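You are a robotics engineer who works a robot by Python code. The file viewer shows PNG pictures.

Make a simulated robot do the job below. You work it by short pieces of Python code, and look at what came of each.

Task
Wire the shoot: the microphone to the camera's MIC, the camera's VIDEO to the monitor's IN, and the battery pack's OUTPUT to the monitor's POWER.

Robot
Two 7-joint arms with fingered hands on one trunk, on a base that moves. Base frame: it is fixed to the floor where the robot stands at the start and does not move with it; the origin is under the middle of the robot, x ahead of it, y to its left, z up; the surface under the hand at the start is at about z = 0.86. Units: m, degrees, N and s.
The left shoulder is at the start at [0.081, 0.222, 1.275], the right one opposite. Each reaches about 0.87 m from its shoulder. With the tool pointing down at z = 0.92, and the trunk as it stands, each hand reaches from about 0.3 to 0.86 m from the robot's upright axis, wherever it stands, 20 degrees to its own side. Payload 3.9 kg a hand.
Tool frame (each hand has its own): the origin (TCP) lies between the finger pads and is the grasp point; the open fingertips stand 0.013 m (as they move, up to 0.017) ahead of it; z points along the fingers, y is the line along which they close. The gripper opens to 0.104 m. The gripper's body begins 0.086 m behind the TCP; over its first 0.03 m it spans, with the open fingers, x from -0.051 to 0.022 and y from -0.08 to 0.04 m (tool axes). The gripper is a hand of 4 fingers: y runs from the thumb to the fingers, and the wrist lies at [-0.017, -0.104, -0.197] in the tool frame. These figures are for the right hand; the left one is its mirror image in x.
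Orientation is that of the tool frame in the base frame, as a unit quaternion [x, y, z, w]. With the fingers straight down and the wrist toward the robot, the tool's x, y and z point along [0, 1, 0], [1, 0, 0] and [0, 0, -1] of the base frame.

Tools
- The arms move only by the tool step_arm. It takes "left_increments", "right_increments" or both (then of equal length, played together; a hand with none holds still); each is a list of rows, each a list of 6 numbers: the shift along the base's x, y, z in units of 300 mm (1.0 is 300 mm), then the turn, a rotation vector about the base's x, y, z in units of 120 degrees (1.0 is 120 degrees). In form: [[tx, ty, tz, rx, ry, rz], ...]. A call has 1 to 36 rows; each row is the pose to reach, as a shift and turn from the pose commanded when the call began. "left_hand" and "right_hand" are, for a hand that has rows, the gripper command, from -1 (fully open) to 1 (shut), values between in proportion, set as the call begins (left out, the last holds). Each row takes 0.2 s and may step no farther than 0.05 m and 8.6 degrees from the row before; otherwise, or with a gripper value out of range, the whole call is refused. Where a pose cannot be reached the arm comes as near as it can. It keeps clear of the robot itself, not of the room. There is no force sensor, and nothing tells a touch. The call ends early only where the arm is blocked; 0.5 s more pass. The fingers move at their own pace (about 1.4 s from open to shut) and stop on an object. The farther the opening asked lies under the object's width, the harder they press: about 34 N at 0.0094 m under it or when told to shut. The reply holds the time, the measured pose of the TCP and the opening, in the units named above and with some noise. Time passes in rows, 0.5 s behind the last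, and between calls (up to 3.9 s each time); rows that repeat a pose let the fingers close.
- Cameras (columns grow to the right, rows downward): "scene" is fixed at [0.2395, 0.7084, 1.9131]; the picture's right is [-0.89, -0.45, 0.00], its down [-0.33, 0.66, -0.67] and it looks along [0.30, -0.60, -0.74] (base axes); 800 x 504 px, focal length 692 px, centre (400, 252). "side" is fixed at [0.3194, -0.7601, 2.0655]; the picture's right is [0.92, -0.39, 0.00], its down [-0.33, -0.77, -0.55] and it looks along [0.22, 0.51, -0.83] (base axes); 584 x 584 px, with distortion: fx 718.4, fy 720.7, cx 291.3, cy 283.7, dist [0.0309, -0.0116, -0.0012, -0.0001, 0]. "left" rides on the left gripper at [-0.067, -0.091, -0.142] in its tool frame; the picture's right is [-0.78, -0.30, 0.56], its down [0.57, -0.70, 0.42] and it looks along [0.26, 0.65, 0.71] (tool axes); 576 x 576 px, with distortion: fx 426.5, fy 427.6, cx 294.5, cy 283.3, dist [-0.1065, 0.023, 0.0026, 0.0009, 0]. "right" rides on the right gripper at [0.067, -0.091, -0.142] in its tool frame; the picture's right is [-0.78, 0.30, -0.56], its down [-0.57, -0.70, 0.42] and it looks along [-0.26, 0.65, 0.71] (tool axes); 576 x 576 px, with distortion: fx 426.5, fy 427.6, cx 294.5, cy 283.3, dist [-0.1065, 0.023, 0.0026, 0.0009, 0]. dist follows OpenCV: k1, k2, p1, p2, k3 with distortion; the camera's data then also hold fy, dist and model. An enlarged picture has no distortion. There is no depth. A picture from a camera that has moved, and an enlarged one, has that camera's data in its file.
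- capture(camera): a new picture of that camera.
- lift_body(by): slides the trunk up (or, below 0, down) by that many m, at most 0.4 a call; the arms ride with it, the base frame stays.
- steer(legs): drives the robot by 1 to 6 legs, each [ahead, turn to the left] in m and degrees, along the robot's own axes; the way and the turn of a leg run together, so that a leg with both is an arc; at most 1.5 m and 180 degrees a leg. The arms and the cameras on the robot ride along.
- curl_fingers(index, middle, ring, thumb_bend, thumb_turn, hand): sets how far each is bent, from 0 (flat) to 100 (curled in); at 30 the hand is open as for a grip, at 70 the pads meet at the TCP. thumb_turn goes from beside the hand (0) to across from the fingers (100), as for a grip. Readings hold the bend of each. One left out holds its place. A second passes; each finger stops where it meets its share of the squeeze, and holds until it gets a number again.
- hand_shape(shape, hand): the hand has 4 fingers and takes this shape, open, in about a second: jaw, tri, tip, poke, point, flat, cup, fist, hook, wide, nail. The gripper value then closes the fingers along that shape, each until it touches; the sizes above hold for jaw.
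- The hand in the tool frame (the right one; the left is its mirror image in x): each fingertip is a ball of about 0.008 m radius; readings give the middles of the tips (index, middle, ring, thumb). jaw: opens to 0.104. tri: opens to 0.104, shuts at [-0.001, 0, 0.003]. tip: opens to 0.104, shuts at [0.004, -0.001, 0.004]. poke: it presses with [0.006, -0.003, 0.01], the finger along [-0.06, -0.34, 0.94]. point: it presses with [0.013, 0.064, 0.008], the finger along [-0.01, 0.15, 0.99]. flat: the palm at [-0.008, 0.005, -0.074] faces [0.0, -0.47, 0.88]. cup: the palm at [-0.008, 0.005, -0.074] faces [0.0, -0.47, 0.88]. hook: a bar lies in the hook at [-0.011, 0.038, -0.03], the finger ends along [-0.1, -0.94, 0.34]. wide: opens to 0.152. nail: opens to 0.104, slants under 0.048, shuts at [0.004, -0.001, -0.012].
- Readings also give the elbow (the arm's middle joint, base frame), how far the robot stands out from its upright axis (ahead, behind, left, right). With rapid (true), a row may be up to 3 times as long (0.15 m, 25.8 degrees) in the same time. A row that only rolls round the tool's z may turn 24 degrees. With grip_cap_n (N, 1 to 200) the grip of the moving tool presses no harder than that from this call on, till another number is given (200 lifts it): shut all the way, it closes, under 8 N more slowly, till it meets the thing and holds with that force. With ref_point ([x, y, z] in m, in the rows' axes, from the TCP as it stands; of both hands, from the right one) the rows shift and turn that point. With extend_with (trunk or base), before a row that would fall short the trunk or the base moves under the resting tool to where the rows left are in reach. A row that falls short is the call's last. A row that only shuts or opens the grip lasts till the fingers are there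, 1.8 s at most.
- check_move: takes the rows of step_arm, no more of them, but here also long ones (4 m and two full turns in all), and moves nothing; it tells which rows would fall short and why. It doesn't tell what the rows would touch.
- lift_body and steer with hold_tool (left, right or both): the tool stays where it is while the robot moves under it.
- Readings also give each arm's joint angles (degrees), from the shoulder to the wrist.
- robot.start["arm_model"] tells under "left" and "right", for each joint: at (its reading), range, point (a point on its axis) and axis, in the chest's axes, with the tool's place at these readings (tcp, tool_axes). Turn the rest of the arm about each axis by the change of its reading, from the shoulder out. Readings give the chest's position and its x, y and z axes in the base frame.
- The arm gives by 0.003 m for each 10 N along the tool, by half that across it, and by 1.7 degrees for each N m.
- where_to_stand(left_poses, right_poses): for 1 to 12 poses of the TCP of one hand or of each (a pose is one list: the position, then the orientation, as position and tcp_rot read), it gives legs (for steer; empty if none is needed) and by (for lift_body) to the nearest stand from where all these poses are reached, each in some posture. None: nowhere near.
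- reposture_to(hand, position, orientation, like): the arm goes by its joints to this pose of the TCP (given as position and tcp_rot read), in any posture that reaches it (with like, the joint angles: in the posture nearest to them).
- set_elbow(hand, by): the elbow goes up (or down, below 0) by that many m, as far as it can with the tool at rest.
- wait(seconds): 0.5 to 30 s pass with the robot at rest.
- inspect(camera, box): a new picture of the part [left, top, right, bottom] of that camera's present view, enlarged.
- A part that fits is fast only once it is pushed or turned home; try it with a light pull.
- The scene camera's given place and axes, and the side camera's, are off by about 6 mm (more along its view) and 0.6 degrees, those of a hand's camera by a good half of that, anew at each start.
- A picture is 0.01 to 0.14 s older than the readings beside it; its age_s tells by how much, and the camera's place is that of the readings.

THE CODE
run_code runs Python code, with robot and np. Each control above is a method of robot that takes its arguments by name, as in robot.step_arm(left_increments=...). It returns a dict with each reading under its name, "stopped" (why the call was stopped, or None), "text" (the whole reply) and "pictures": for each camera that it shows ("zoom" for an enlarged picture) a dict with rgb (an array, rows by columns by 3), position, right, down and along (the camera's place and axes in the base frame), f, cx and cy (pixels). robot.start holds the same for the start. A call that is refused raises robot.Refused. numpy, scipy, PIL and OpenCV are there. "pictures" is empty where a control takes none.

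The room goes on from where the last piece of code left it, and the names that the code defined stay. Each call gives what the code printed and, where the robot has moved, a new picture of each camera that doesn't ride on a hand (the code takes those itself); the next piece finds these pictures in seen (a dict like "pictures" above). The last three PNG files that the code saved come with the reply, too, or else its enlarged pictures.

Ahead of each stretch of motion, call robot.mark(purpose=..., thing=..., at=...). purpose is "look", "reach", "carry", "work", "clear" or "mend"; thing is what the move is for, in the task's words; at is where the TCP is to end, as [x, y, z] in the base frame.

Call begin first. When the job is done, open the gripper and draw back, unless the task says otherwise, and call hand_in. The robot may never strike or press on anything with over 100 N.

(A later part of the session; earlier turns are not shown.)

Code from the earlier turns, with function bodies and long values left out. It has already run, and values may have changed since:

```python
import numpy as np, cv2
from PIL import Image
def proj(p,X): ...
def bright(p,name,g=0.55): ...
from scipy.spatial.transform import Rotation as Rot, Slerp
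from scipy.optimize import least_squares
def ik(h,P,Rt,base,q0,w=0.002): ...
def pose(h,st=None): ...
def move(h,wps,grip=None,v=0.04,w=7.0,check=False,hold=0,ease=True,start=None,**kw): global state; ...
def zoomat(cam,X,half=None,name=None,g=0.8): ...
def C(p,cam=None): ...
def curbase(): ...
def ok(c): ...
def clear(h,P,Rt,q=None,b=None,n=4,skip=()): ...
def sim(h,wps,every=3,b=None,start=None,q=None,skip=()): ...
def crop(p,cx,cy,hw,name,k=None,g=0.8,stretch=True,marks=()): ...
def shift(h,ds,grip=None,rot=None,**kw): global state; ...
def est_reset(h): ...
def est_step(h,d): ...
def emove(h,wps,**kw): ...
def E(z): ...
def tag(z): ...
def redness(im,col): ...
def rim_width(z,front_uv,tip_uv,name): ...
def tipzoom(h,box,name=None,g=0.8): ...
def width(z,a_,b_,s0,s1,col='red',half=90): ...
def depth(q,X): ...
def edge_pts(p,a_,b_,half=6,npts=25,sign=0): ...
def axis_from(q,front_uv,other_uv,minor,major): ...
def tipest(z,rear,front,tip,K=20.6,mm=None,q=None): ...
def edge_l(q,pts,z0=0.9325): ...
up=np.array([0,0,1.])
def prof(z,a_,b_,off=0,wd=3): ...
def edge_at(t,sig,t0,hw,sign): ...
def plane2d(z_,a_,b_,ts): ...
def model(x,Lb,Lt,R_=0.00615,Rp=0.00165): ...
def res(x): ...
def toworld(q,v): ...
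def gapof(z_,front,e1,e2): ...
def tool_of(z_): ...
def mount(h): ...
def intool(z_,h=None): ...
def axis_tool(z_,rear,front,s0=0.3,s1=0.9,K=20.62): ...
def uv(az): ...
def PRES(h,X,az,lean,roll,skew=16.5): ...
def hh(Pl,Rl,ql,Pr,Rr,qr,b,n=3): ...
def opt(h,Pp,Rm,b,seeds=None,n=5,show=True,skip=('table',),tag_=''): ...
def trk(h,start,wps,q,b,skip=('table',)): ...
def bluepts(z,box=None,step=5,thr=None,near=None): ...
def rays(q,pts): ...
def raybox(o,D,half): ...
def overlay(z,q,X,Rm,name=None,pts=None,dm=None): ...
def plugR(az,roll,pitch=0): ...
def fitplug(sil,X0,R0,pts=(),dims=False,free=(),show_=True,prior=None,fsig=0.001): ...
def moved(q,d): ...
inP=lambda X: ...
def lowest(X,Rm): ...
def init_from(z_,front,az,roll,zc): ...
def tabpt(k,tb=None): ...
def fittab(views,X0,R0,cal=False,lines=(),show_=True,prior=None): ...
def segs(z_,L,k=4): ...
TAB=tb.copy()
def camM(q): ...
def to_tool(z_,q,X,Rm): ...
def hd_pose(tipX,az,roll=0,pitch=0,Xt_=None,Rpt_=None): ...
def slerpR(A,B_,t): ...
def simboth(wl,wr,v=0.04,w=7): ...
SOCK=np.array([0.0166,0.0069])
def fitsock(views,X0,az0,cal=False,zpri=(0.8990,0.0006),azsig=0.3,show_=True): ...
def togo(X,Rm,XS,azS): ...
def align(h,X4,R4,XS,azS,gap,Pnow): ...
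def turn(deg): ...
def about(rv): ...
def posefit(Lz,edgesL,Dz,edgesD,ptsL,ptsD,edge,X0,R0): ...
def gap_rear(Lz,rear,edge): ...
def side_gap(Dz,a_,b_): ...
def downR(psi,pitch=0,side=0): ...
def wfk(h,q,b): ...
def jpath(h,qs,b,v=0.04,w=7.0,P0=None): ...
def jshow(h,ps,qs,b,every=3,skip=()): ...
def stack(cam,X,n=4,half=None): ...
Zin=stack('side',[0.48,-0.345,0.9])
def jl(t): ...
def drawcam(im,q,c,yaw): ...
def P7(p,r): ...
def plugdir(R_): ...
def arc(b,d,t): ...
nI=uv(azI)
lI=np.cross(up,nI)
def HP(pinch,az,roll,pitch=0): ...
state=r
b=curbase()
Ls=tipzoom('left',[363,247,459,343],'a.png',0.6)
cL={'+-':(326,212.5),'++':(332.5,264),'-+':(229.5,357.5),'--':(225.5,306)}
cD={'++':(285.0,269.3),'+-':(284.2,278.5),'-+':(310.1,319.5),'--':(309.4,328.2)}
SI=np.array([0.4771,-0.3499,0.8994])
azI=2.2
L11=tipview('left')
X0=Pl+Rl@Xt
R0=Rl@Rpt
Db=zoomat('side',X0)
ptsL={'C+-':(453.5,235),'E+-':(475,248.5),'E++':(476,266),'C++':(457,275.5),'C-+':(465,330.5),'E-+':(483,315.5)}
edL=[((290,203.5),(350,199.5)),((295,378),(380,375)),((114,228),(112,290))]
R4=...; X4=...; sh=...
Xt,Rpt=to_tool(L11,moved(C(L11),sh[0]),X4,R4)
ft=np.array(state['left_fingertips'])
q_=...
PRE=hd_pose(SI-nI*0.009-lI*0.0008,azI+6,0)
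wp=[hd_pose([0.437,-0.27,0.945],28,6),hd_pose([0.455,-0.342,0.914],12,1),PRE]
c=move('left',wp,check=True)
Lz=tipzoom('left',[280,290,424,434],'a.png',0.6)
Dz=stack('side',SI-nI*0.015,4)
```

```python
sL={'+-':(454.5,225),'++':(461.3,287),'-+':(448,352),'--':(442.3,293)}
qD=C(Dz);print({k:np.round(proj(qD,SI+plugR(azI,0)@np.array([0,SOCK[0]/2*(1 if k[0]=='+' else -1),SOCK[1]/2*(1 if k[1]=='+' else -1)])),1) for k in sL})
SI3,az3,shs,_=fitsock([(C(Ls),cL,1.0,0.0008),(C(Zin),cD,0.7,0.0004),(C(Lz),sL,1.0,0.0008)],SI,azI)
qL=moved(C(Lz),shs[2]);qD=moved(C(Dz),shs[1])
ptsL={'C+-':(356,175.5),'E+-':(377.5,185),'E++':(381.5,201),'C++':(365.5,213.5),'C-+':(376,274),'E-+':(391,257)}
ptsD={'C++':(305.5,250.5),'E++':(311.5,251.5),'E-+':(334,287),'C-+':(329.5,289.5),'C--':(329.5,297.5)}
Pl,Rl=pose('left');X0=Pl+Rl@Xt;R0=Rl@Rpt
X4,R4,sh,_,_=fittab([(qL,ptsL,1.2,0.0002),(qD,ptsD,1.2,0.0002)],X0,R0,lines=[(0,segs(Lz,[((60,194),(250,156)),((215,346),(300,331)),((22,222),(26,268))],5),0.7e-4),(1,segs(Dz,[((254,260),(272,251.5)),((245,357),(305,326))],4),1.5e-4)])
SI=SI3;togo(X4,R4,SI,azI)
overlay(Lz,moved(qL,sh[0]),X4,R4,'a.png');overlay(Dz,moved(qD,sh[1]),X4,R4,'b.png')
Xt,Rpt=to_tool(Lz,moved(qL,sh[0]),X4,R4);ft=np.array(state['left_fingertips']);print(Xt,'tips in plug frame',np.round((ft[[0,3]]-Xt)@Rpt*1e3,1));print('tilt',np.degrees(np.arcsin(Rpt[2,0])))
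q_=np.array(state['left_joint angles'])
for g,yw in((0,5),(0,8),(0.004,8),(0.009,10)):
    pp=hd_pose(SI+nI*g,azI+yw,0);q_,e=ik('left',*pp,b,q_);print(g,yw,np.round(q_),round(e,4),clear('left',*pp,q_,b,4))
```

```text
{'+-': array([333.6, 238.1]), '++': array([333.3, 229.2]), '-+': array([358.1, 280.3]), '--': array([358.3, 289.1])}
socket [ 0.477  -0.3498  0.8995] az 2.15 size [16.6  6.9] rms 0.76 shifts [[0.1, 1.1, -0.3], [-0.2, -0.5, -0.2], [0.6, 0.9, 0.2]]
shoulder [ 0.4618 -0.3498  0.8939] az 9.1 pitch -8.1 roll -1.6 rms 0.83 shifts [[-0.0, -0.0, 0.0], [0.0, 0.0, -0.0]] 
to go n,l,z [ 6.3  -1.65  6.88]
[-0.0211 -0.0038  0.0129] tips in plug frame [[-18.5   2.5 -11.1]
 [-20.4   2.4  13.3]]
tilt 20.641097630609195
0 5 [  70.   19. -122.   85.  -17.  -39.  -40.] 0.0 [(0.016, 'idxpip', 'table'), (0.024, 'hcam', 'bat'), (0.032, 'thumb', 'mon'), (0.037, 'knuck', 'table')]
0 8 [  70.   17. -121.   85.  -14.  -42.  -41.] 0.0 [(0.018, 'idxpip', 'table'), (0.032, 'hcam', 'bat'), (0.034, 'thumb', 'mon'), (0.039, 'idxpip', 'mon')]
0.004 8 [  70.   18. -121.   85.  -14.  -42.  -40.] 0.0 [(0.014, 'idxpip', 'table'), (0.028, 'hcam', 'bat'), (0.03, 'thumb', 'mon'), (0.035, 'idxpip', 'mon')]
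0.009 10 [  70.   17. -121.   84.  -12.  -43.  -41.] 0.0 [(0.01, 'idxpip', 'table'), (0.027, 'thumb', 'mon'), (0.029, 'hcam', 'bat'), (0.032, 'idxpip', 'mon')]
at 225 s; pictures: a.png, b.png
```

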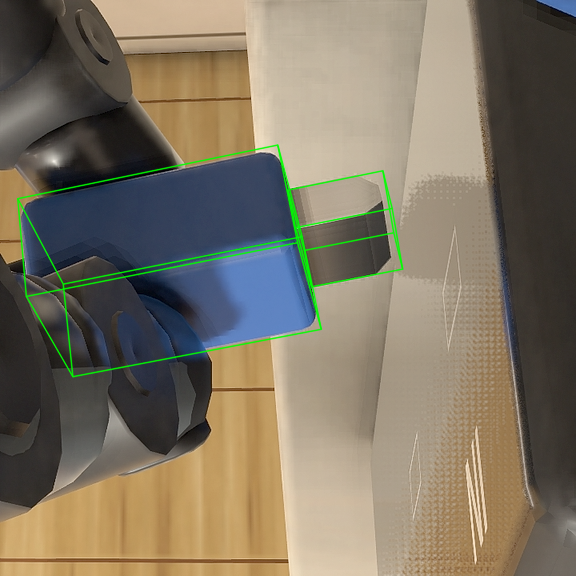

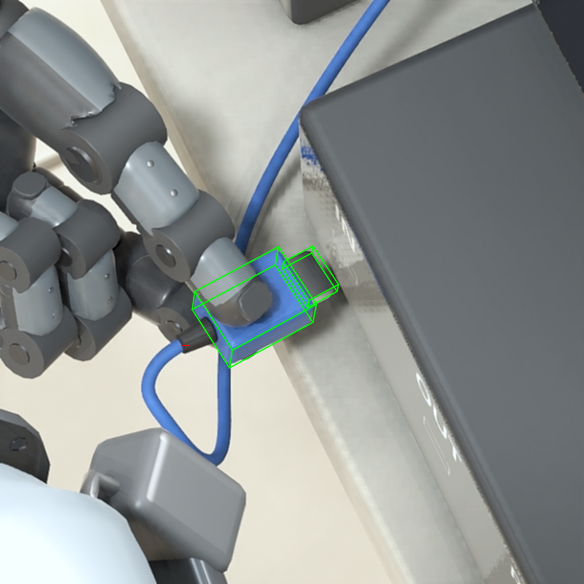

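```python
def aim(X4,R4,Pnow,tipX,az,roll,pitch):
    dR=plugR(az,roll,pitch)@R4.T;t0=X4+R4[:,0]*TAB[3];return np.array(tipX)+dR@(Pnow-t0)-Pnow,np.degrees(Rot.from_matrix(dR).as_rotvec())
Pl,Rl=pose('left')
d,rv=aim(X4,R4,Pl,SI-nI*0.003-lI*0.0002,azI+5,0,-3.5);print(d,rv)
robot.mark(purpose='carry',thing='blue plug to the monitor IN',at=[float(x) for x in Pl+d])
r=shift('left',[d*0.6,d],rot=[rv*0.6,rv])
Dz=stack('side',SI-nI*0.015,3);Lz=tipzoom('left',[280,290,424,434],'c.png',0.6)
crop(Lz,385,265,105,'a.png',g=0.7);crop(Dz,320,270,70,'b.png',g=0.8)
```

```text
[ 0.0029 -0.0007  0.0042] [ 2.2655 -4.3411 -2.112 ]
t 226.2 stopped None base [0.0599, 0.0213, -29.3] chest z 1.3413
  left [0.4391, -0.3506, 0.9038] [0.273, -0.678, 0.679, -0.065] open 0.0041 q [69.9, 20.1, -120.3, 86.2, -17.9, -36.7, -38.2] elbow [0.4903, 0.0563, 1.2427]
  tips [-0.0084, 0.0105, 0.0055] [-0.0005, -0.0121, 0.0028]
a.png origin 280 160 scale 3
b.png origin 250 200 scale 5
at 226 s; pictures: scene, side, c.png, a.png, b.png
```

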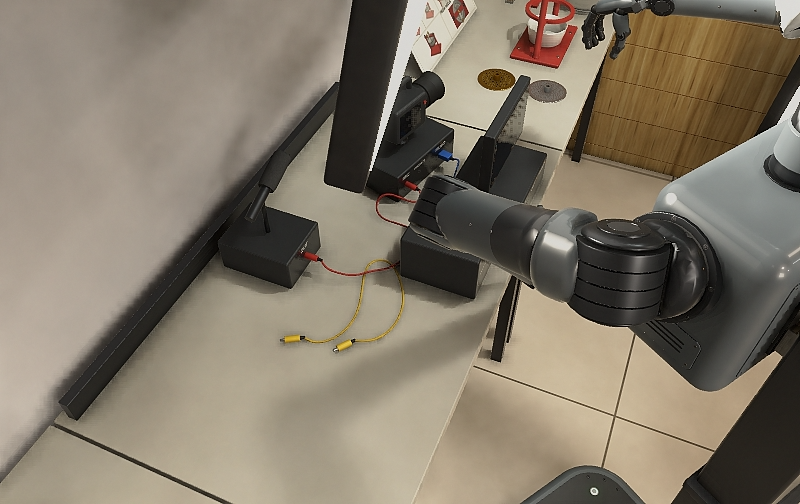

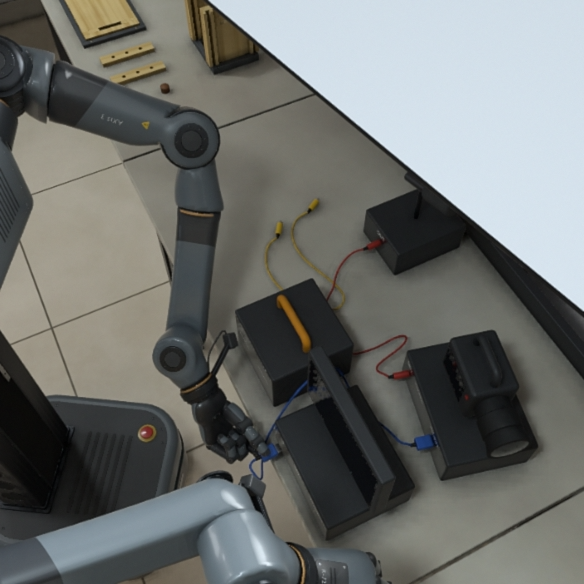

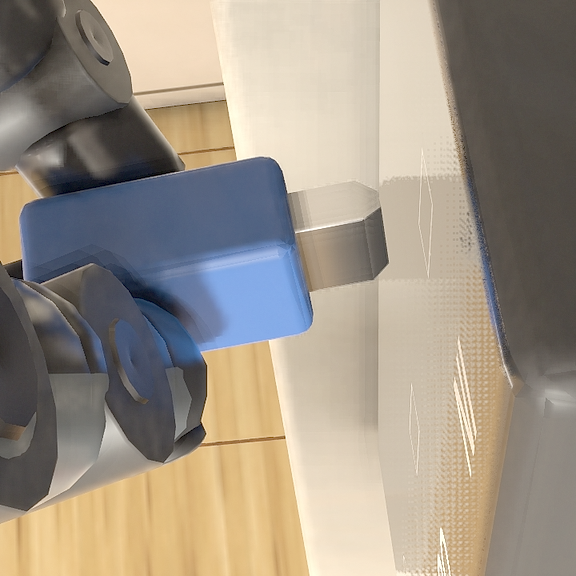

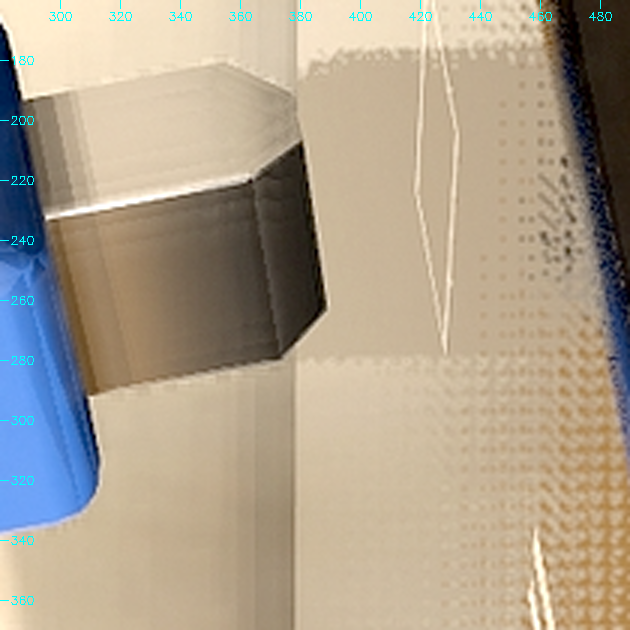

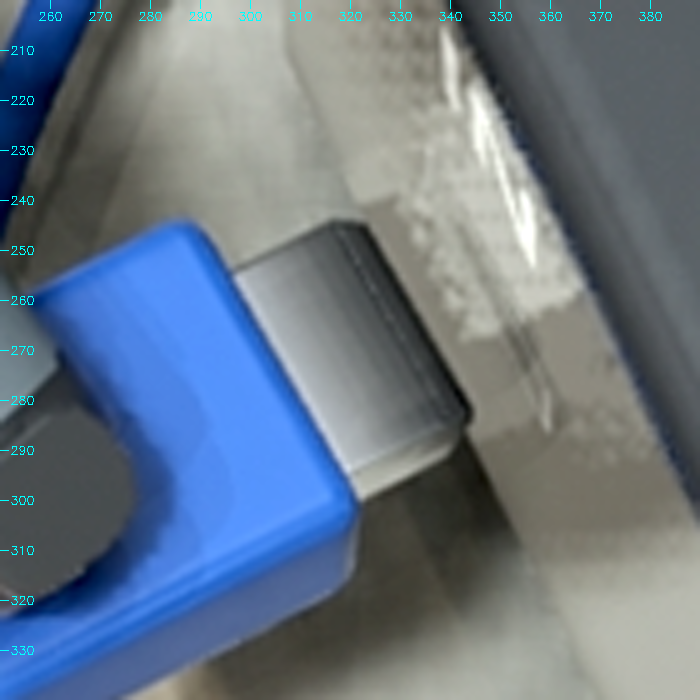

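```python
def relfit(Lz,Dz,sL,ptsL,ptsD,edL,edD,sD=None,draw=True):
    global Xt,Rpt
    # put each camera where it sees the socket at SI, then fit the plug
    def pin(q,d,s0):
        def f(t): return np.r_[np.concatenate([proj(q,SI-t+plugR(azI,0)@np.array([0,SOCK[0]/2*(1 if k[0]=='+' else -1),SOCK[1]/2*(1 if k[1]=='+' else -1)]))-u for k,u in d.items()]),(t-s0)/0.0008]
        s=least_squares(f,s0,x_scale=1e-3);print(' camera shift',np.round(s.x*1e3,2),'rms',round(np.sqrt(np.mean(s.fun[:-3]**2)),2));return moved(q,s.x)
    qL=pin(C(Lz),sL,np.array([0.0003,0.001,0])) if sL else moved(C(Lz),np.array([0.0003,0.001,0]));qD=moved(C(Dz),shs[1]) if sD is None else pin(C(Dz),sD,shs[1])
    Pl,Rl=pose('left')
    X4,R4,sh,_,_=fittab([(qL,ptsL,1.2,0.0002 if sL else 0.0008),(qD,ptsD,1.2,0.0002)],Pl+Rl@Xt,Rl@Rpt,lines=[(0,segs(Lz,edL,5),0.7e-4),(1,segs(Dz,edD,4),1.5e-4)])
    togo(X4,R4,SI,azI)
    if draw: overlay(Lz,moved(qL,sh[0]),X4,R4,'a.png');overlay(Dz,moved(qD,sh[1]),X4,R4,'b.png')
    Xt,Rpt=to_tool(Lz,moved(qL,sh[0]),X4,R4);ft=np.array(state['left_fingertips']);tp=(ft[[0,3]]-Xt)@Rpt
    print('tilt',round(np.degrees(np.arcsin(Rpt[2,0])),1),'tips in plug frame',np.round(tp*1e3,1).tolist(),'axis at the pinch (n,l,z)',np.round((X4-R4[:,0]*0.0195-SI)@np.c_[nI,lI,up]*1e3,1))
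    return X4,R4
X4,R4=relfit(Lz,Dz,{'++':(432.7,204),'-+':(428.3,279),'--':(418,223.5),'+-':(422.5,146)},
 {'C+-':(355,180.5),'E+-':(376.5,191.5),'E++':(380,207),'C++':(364,219.5),'C-+':(373.5,279.5),'E-+':(389,263)},
 {'C++':(316.5,243.7),'E++':(323,245),'E-+':(344.5,282.5),'C-+':(339.5,286),'C--':(339.5,292.5)},
 [((60,194),(250,159)),((215,349),(297,335)),((20,222),(23,268))],[((260,257),(281,245.5)),((255,351),(315,320))])
print(proj(moved(C(Dz),shs[1]),SI+plugR(azI,0)@np.array([0,-SOCK[0]/2,-SOCK[1]/2])))
```

```text
camera shift [ 0.49  2.16 -1.25] rms 0.84
shoulder [ 0.4635 -0.3514  0.901 ] az 6.1 pitch -3.1 roll -0.5 rms 0.83 shifts [[-0.0, -0.1, -0.0], [0.0, 0.1, 0.0]] 
to go n,l,z [ 4.55  0.43 -0.97]
tilt 21.5 tips in plug frame [[-17.2, 2.2, -10.7], [-20.0, 2.6, 13.2]] axis at the pinch (n,l,z) [-32.9  -2.4   2.5]
[359.9194 287.0628]
at 226 s; pictures: a.png, b.png
```

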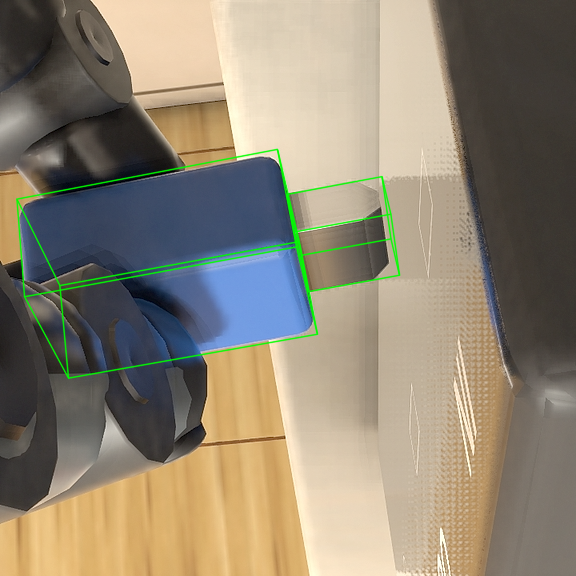

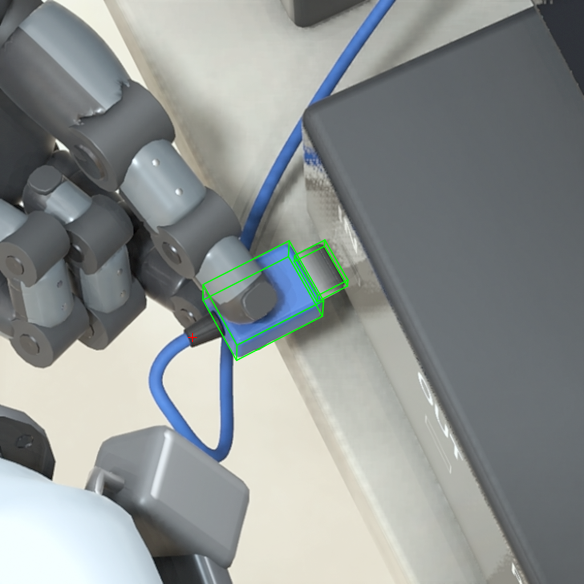

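```python
FI=np.c_[nI,lI,up]
def feed(L,rot=None,**kw): return shift('left',[FI@np.array(x)*1e-3 for x in L],rot=rot,**kw)
Pl,Rl=pose('left');Pent=Pl.copy()
robot.mark(purpose='work',thing='blue plug into the monitor IN',at=[float(x) for x in Pl+nI*0.0135])
r=feed([(2.5,0.4,-0.9),(4.8,0.45,-1.0),(6.8,0.7,-1.15),(8.8,1.2,-1.5)])
Dz=stack('side',SI-nI*0.015,3);Lz=tipzoom('left',[280,290,424,434],'c.png',0.6)
crop(Lz,345,245,105,'a.png',g=0.7);crop(Dz,320,270,70,'b.png',g=0.8)
```

```text
t 227.5 stopped None base [0.0598, 0.0213, -29.3] chest z 1.342
  left [0.4456, -0.3496, 0.903] [-0.273, 0.679, -0.679, 0.064] open 0.0042 q [70.2, 20.3, -120.9, 85.1, -19.2, -35.3, -36.4] elbow [0.492, 0.0588, 1.2448]
  tips [-0.0084, 0.0097, 0.0038] [0.0025, -0.0103, 0.003]
a.png origin 240 140 scale 3
b.png origin 250 200 scale 5
at 227 s; pictures: scene, side, c.png, a.png, b.png
```

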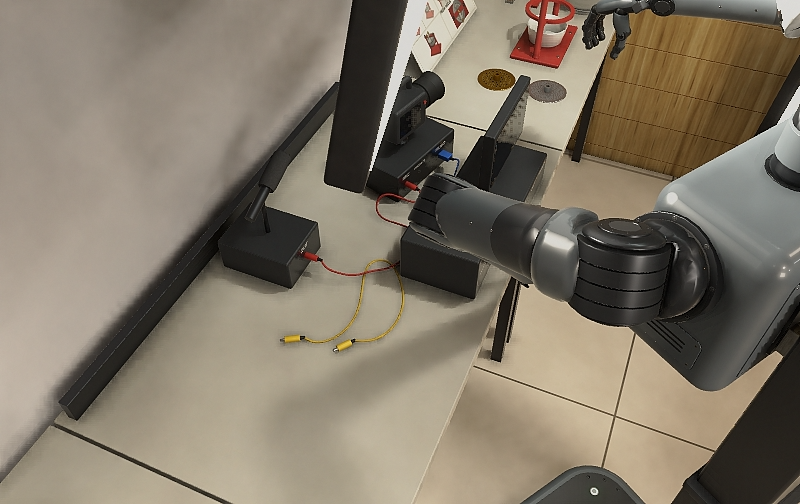

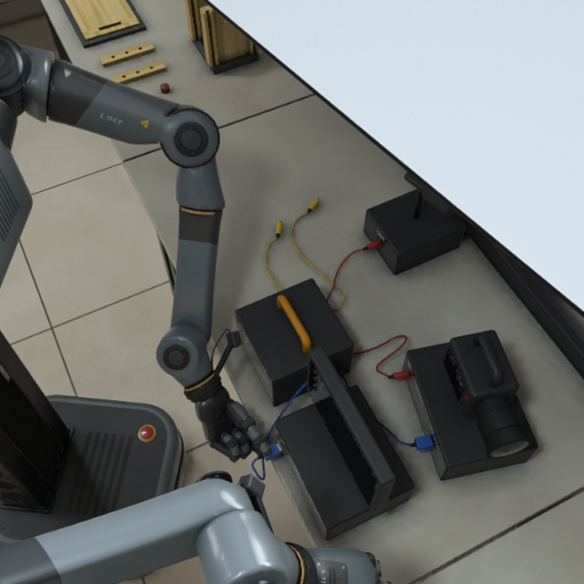

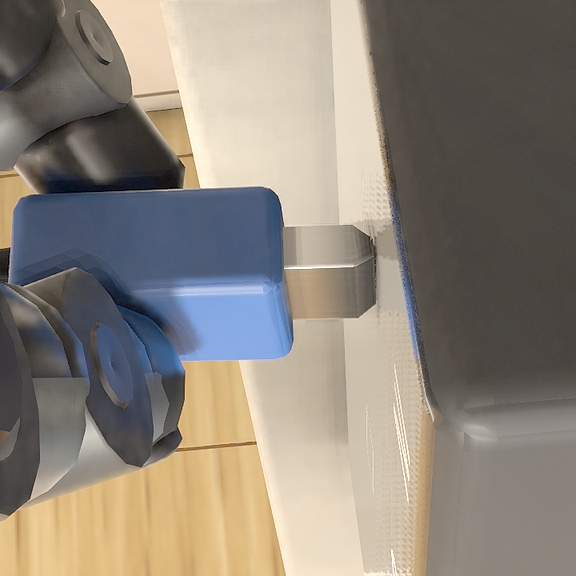

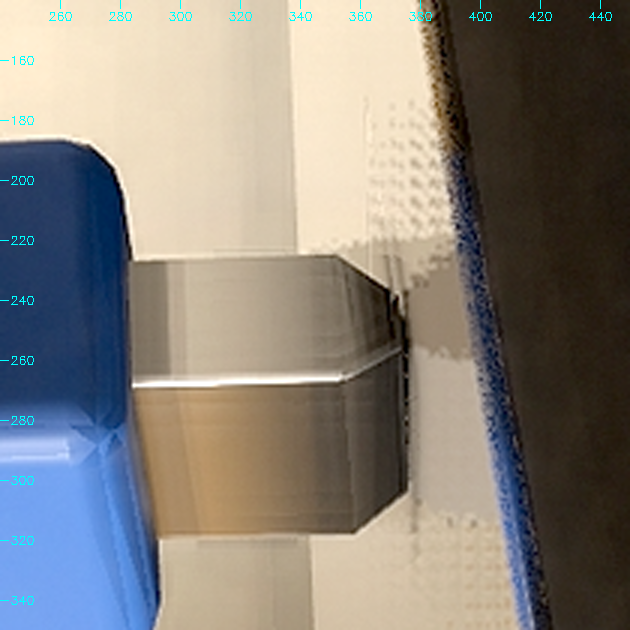

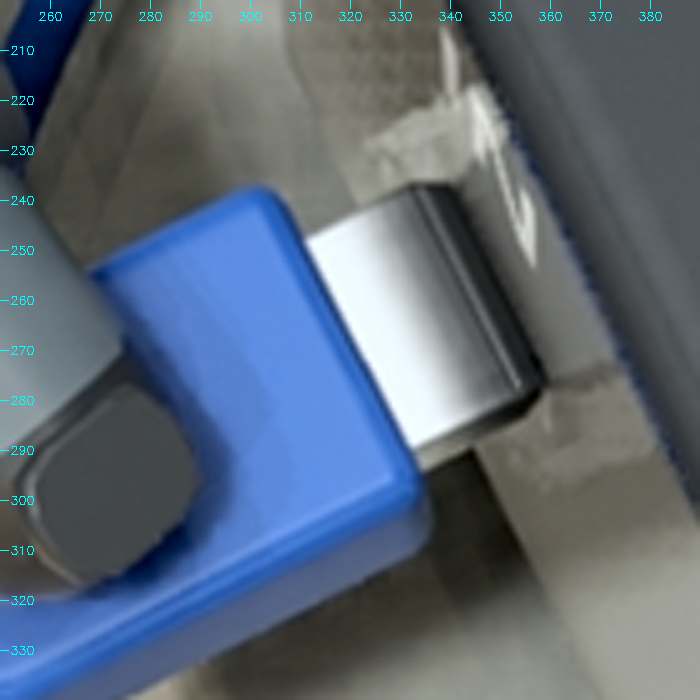

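```python
crop(Lz,372,250,90,'c.png',g=1.3,k=4)
X4,R4=relfit(Lz,Dz,{'-+':(378.3,328),'+-':(362,172)},
 {'C+-':(351.5,225),'E+-':(370.5,238),'E++':(372.5,256),'C++':(353.5,266.5),'C-+':(357.5,317.5),'E-+':(375.5,304)},
 {'C++':(332.5,236.7),'E++':(339.5,237.2),'E-+':(359,276),'C-+':(354.5,277.5),'C--':(354,284.5)},
 [((60,193),(250,187.5)),((195,359.5),(275,358.5)),((13,215),(12,268))],[((272,252),(295,239))])
```

```text
c.png origin 282 160 scale 4
 camera shift [-0.15 -3.06 -2.42] rms 6.54
shoulder [ 0.4687 -0.3529  0.8987] az 2.7 pitch 4.8 roll 3.4 rms 2.48 shifts [[-0.0, 2.5, 0.2], [0.0, -2.5, -0.2]] 
to go n,l,z [-0.55  2.7   0.09]
tilt 24.1 tips in plug frame [[-17.8, 1.9, -11.0], [-20.0, 0.6, 11.7]] axis at the pinch (n,l,z) [-27.8  -3.   -2.5]
at 227 s; pictures: c.png, a.png, b.png
```

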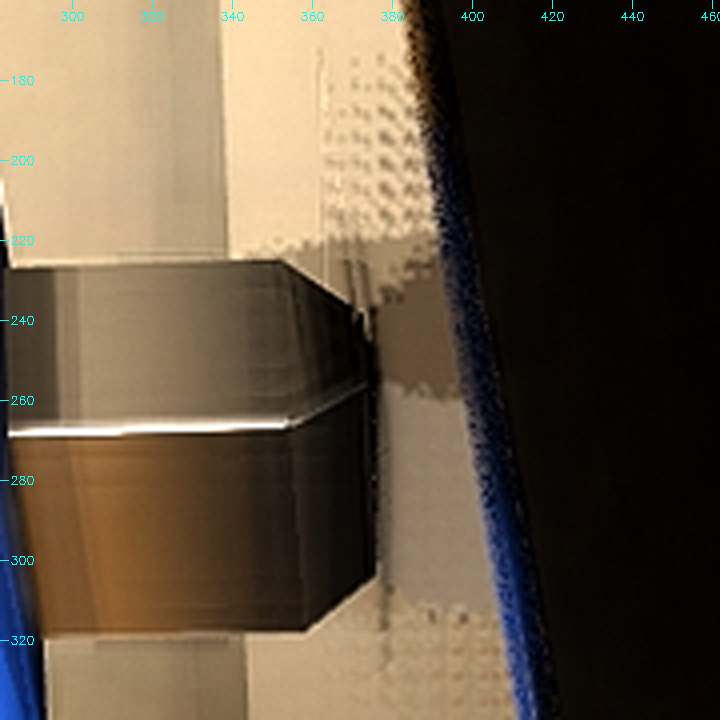

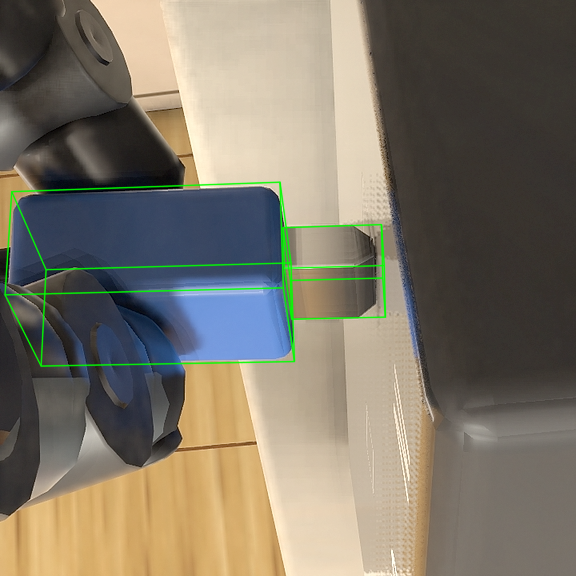

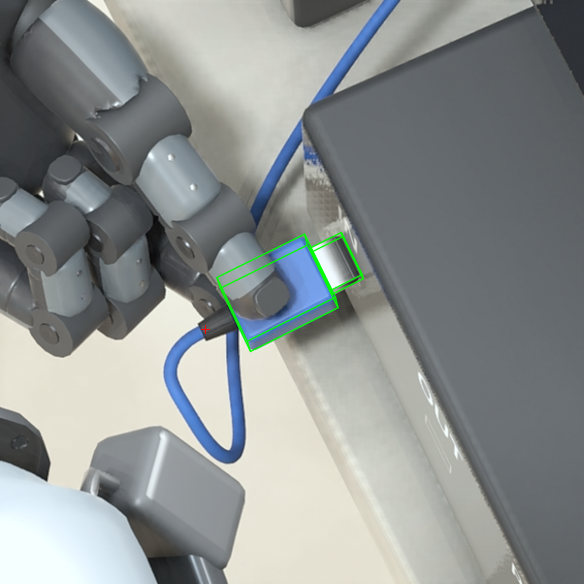

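```python
zs=[tipzoom('left',[326,310,422,406]) for _ in range(4)];L6x=dict(zs[0]);L6x['rgb']=np.mean([z['rgb'].astype(float) for z in zs],0).round().astype(np.uint8)
print([z['position'] for z in zs])
qn=moved(C(L6x),np.array([0.0003,0.001,0]))
pr={k:proj(qn,SI+plugR(azI,0)@np.array([0,SOCK[0]/2*(1 if k[0]=='+' else -1),SOCK[1]/2*(1 if k[1]=='+' else -1)])) for k in('+-','++','-+','--')};print(pr)
im=L6x['rgb'][110:420,215:345].astype(float);im=cv2.resize(im,None,fx=6,fy=2.8,interpolation=cv2.INTER_CUBIC);g=im.mean(2);hp=g-cv2.GaussianBlur(g,(0,0),14)
out=np.hstack([np.clip(im,0,255),np.clip(128+hp*5,0,255)[...,None].repeat(3,2)]).astype(np.uint8)
for v in range(120,420,20): cv2.putText(out,str(v),(2,int((v-110)*2.8)+4),0,0.4,(0,255,255),1);cv2.line(out,(780,int((v-110)*2.8)),(790,int((v-110)*2.8)),(0,255,255),1)
for u in range(220,345,10): cv2.putText(out,str(u),(780+(u-215)*6-10,12),0,0.4,(0,255,255),1)
for u in pr.values(): cv2.drawMarker(out,(780+int((u[0]-215)*6),int((u[1]-110)*2.8)),(255,0,0),cv2.MARKER_CROSS,9,1)
Image.fromarray(out).save('a.png')
```

```text
[array([ 0.463 , -0.188 ,  0.9782]), array([ 0.463 , -0.188 ,  0.9782]), array([ 0.463 , -0.188 ,  0.9782]), array([ 0.463 , -0.188 ,  0.9782])]
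{'+-': array([260.9416, 153.2788]), '++': array([275.4011, 245.1628]), '-+': array([278.2569, 354.9085]), '--': array([264.7772, 267.1451])}
at 227 s; pictures: a.png
```

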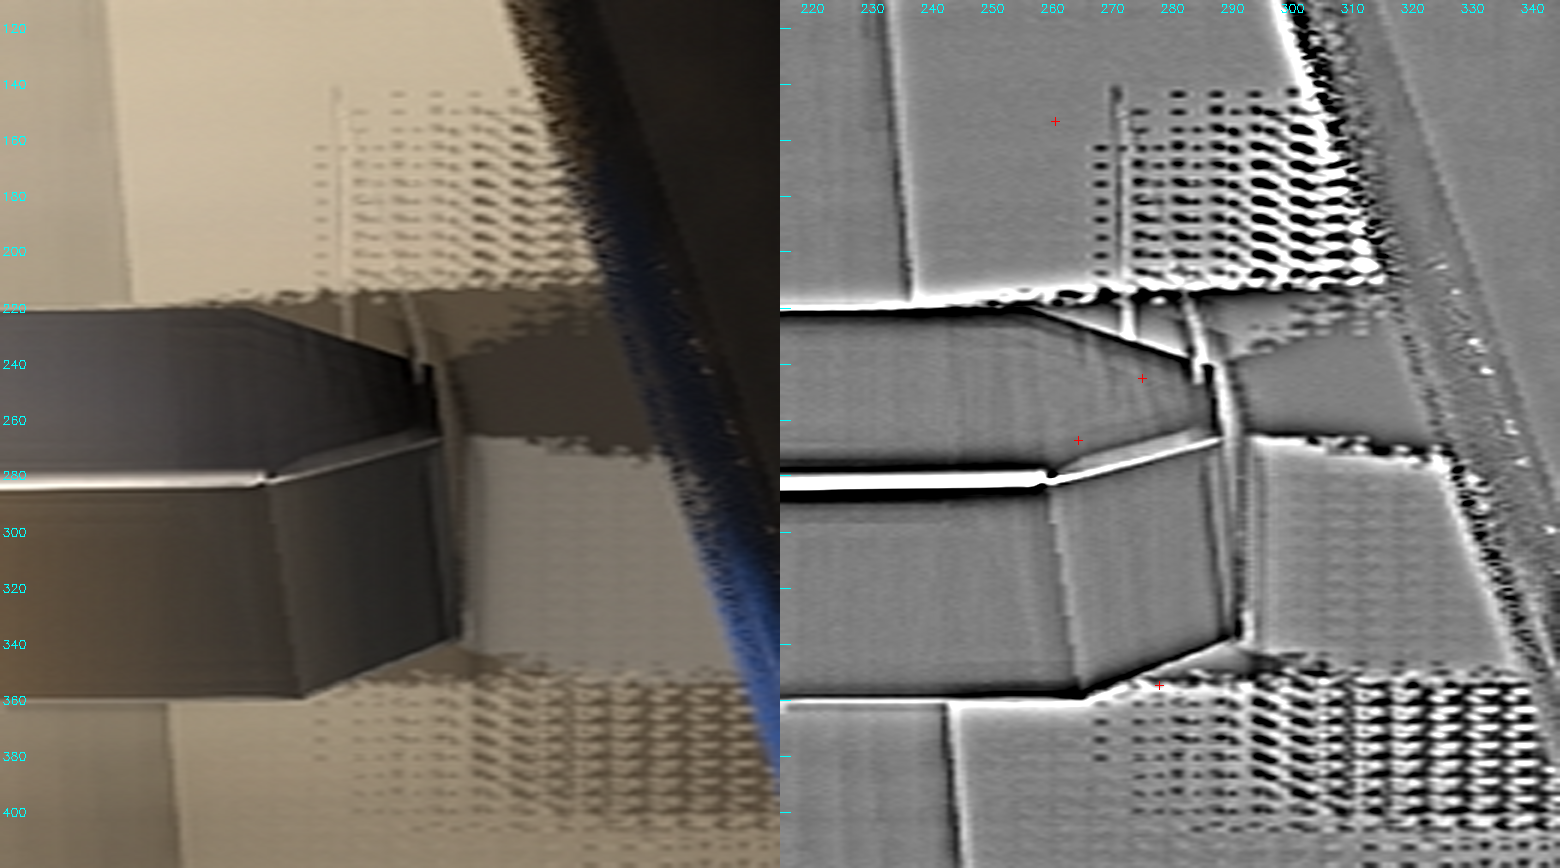

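```python
bright(L6x,'c.png',0.6)
X4,R4=relfit(L6x,Dz,{'+-':(271,141),'-+':(292.5,343)},
 {'C+-':(255,220),'E+-':(285,240),'E++':(288,266),'C++':(260,282.5),'C-+':(265.5,359),'E-+':(291.5,337.5)},
 {'C++':(332.5,236.7),'E++':(339.5,237.2),'E-+':(359,276),'C-+':(354.5,277.5),'C--':(354,284.5)},
 [((10,165),(105,162.5)),((30,421),(140,420))],[((272,252),(295,239))])
```

```text
camera shift [-0.6   0.56  0.61] rms 1.7
shoulder [ 0.4682 -0.3514  0.9018] az 3.1 pitch 4.8 roll 3.5 rms 0.56 shifts [[0.0, -0.0, 0.0], [-0.0, 0.0, -0.0]] 
to go n,l,z [-0.11  1.05 -3.  ]
tilt 23.7 tips in plug frame [[-17.7, 1.5, -11.2], [-19.9, 0.2, 11.4]] axis at the pinch (n,l,z) [-28.3  -1.5   0.6]
at 227 s; pictures: c.png, a.png, b.png
```

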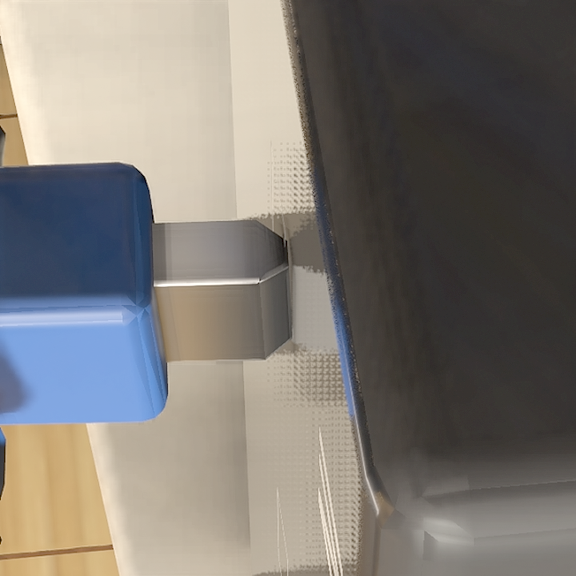

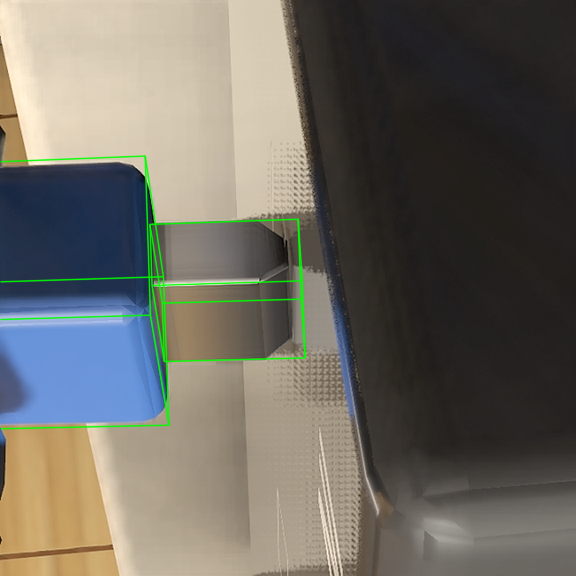

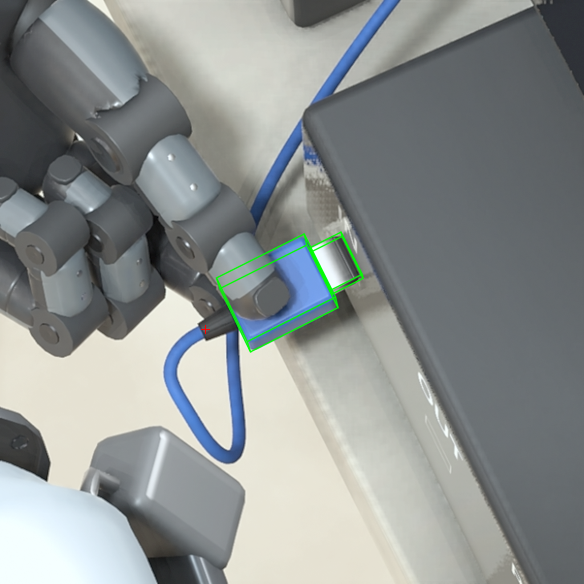

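```python
Pl,Rl=pose('left')
d,rv=aim(X4,R4,Pl,SI,azI+1.5,0,0);print(FI.T@d*1e3,rv)
d=FI.T@d*1e3
robot.mark(purpose='mend',thing='blue plug met the face above the monitor IN',at=[float(x) for x in Pl-nI*0.003])
r=feed([(-4.5,0,0),(-5.8+d[0],d[1],d[2])],rot=[rv*0.1,rv])
def grab():
    global Dz,L6x
    Dz=stack('side',SI-nI*0.015,3);zs=[tipzoom('left',[326,310,422,406]) for _ in range(3)];L6x=dict(zs[0]);L6x['rgb']=np.mean([z['rgb'].astype(float) for z in zs],0).round().astype(np.uint8)
def strip(L6x,u0,u1,v0,v1,name):
    im=L6x['rgb'][v0:v1,u0:u1].astype(float);fx=720/(u1-u0);fy=2.6;im=cv2.resize(im,None,fx=fx,fy=fy,interpolation=cv2.INTER_CUBIC);g=im.mean(2);hp=g-cv2.GaussianBlur(g,(0,0),14)
    out=np.hstack([np.clip(255*(np.clip(im,0,255)/255)**0.7,0,255),np.clip(128+hp*5,0,255)[...,None].repeat(3,2)]).astype(np.uint8);Wd=im.shape[1]
    for v in range((v0//20+1)*20,v1,20):
        for x in(0,Wd): cv2.putText(out,str(v),(x+10,int((v-v0)*fy)+4),0,0.4,(0,255,255),1);cv2.line(out,(x,int((v-v0)*fy)),(x+8,int((v-v0)*fy)),(0,255,255),1)
    for u in range((u0//10+1)*10,u1,10):
        for x in(0,Wd): cv2.putText(out,str(u),(x+int((u-u0)*fx)-11,22),0,0.4,(0,255,255),1);cv2.line(out,(x+int((u-u0)*fx),0),(x+int((u-u0)*fx),8),(0,255,255),1)
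    Image.fromarray(out).save(name)
grab();bright(L6x,'c.png',0.6);strip(L6x,240,380,100,420,'a.png');crop(Dz,320,270,70,'b.png',g=0.8)
```

```text
[ 0.0111  0.8883 -0.5834] [-3.8152  4.5406  0.4981]
t 228.4 stopped None base [0.0599, 0.0213, -29.3] chest z 1.3422
  left [0.4417, -0.3485, 0.903] [0.304, -0.655, 0.691, -0.034] open 0.0045 q [65.6, 22.5, -116.8, 83.8, -27.7, -32.6, -30.9] elbow [0.4894, 0.081, 1.2294]
  tips [-0.0084, 0.0097, 0.0038] [0.0017, -0.0115, 0.0039]
b.png origin 250 200 scale 5
at 228 s; pictures: scene, side, c.png, a.png, b.png
```

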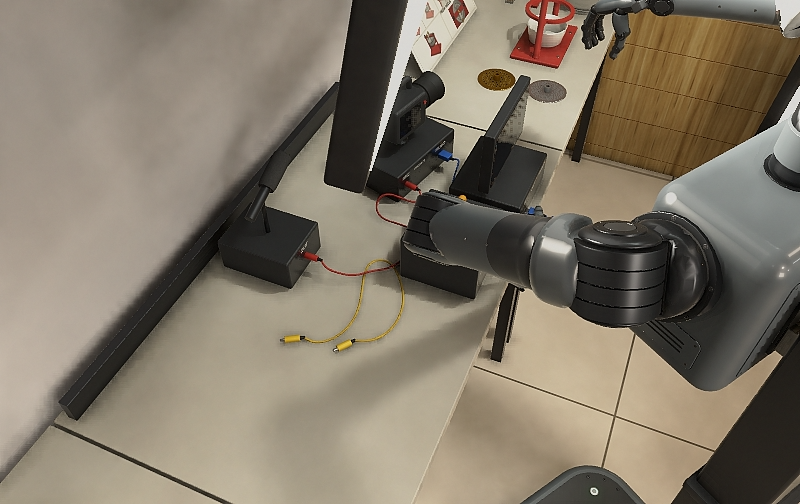

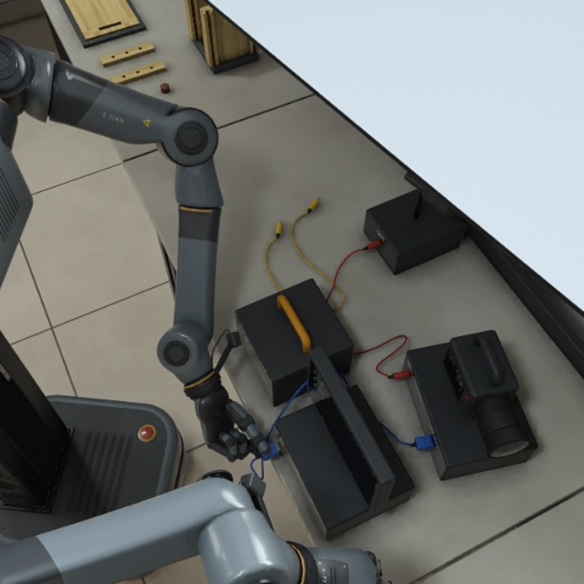

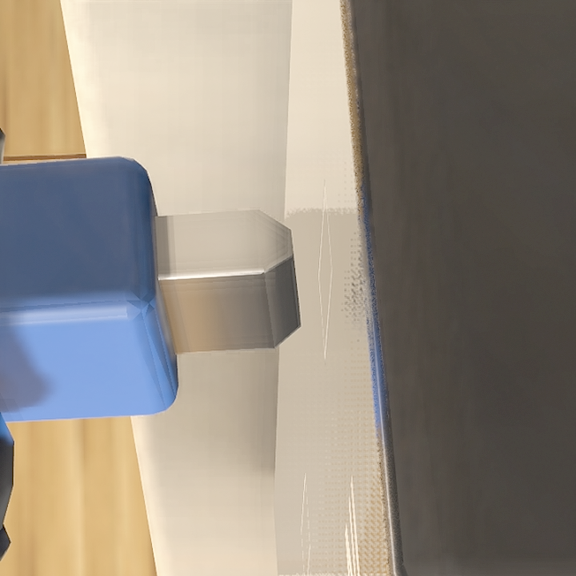

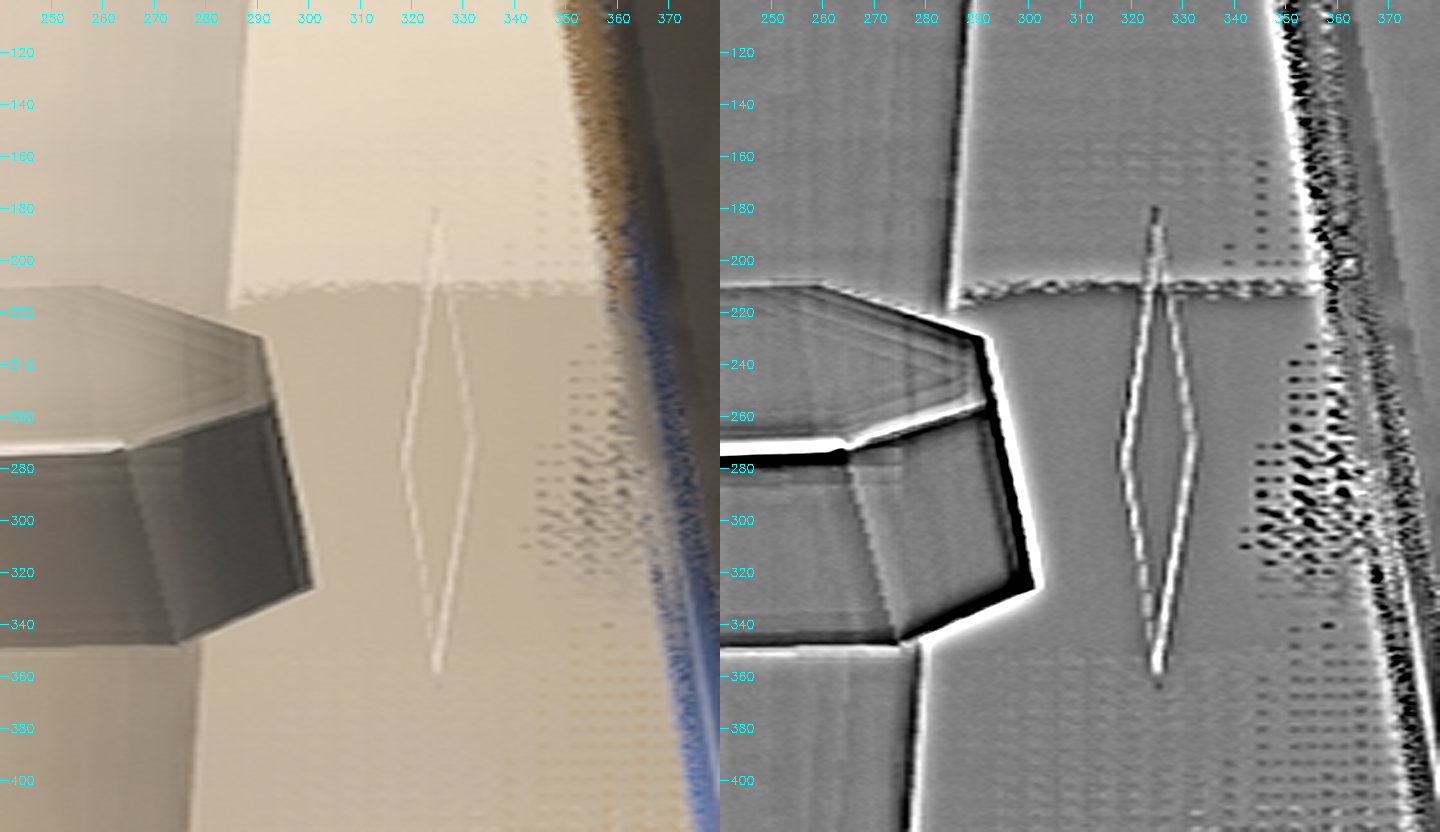

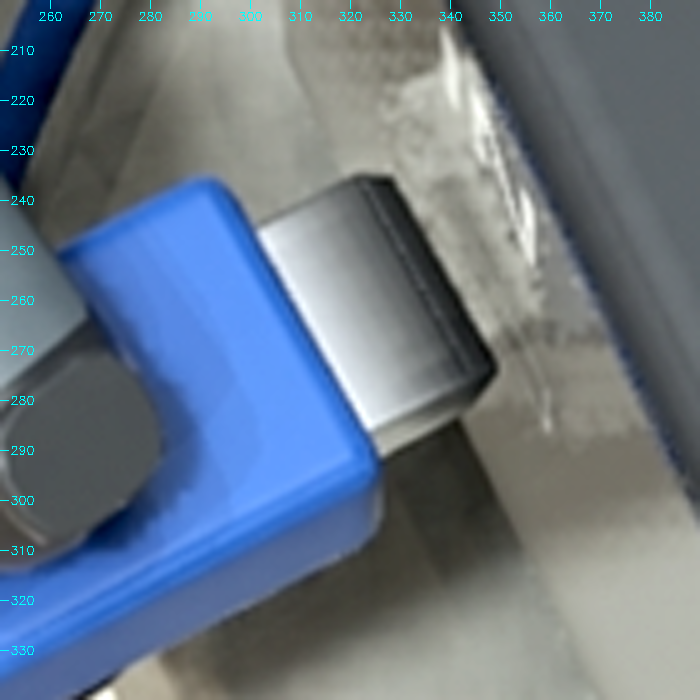

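```python
X4,R4=relfit(L6x,Dz,{'+-':(324.7,179),'++':(332.5,269),'-+':(325,361),'--':(318,277)},
 {'C+-':(259,210.5),'E+-':(291,229.5),'E++':(293.5,256),'C++':(264.5,272.5),'C-+':(275,347.5),'E-+':(301.2,326)},
 {'C++':(322,234.7),'E++':(328,235.5),'E-+':(349.5,273.5),'C-+':(344.5,276.5),'C--':(344.5,282.5)},
 [((10,163.5),(105,157.5)),((30,420),(140,415.5))],[((265,248),(286,237))])
print(clear('left',*pose('left'),np.array(state['left_joint angles']),curbase(),3))
```

```text
camera shift [-0.24  2.63 -0.41] rms 1.9
shoulder [ 0.4659 -0.3493  0.9008] az 5.2 pitch -0.7 roll -1.1 rms 0.84 shifts [[-0.0, -0.1, -0.0], [0.0, 0.1, 0.0]] 
to go n,l,z [ 2.08 -1.46 -1.13]
tilt 22.6 tips in plug frame [[-18.0, 3.9, -10.1], [-19.1, 1.9, 13.3]] axis at the pinch (n,l,z) [-30.5  -0.    1.5]
[(0.014, 'hcam', 'bat'), (0.023, 'idxpip', 'table'), (0.029, 'thumb', 'mon')]
at 228 s; pictures: a.png, b.png
```

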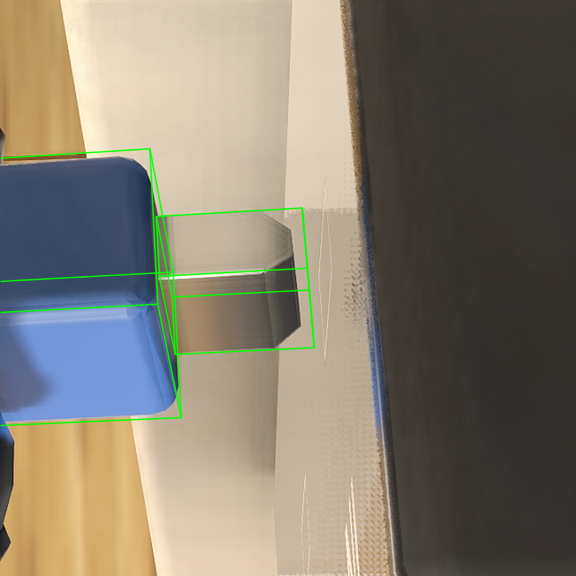

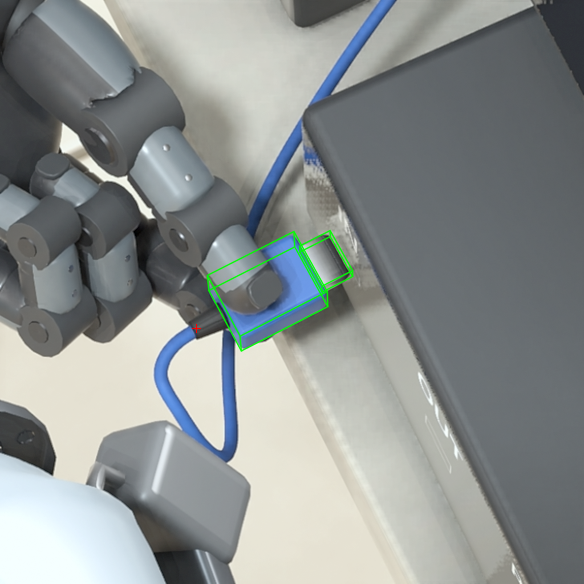

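```python
Pl,Rl=pose('left')
robot.mark(purpose='work',thing='blue plug into the monitor IN',at=[float(x) for x in Pl+nI*0.011])
r=feed([(0.6,-1.4,-1.3),(2.2,-1.45,-1.3),(3.9,-1.3,-1.35),(5.6,-1.0,-1.4)])
grab();bright(L6x,'c.png',0.6);strip(L6x,200,340,100,420,'a.png');crop(Dz,320,270,70,'b.png',g=0.8)
```

```text
t 229.7 stopped None base [0.0598, 0.0213, -29.3] chest z 1.3435
  left [0.4467, -0.3506, 0.9013] [0.304, -0.655, 0.691, -0.034] open 0.0054 q [65.2, 22.6, -116.5, 82.8, -28.5, -31.5, -30.5] elbow [0.4916, 0.0761, 1.2257]
  tips [-0.0084, 0.0097, 0.0038] [0.0006, -0.0113, 0.0034]
b.png origin 250 200 scale 5
at 230 s; pictures: scene, side, c.png, a.png, b.png
```

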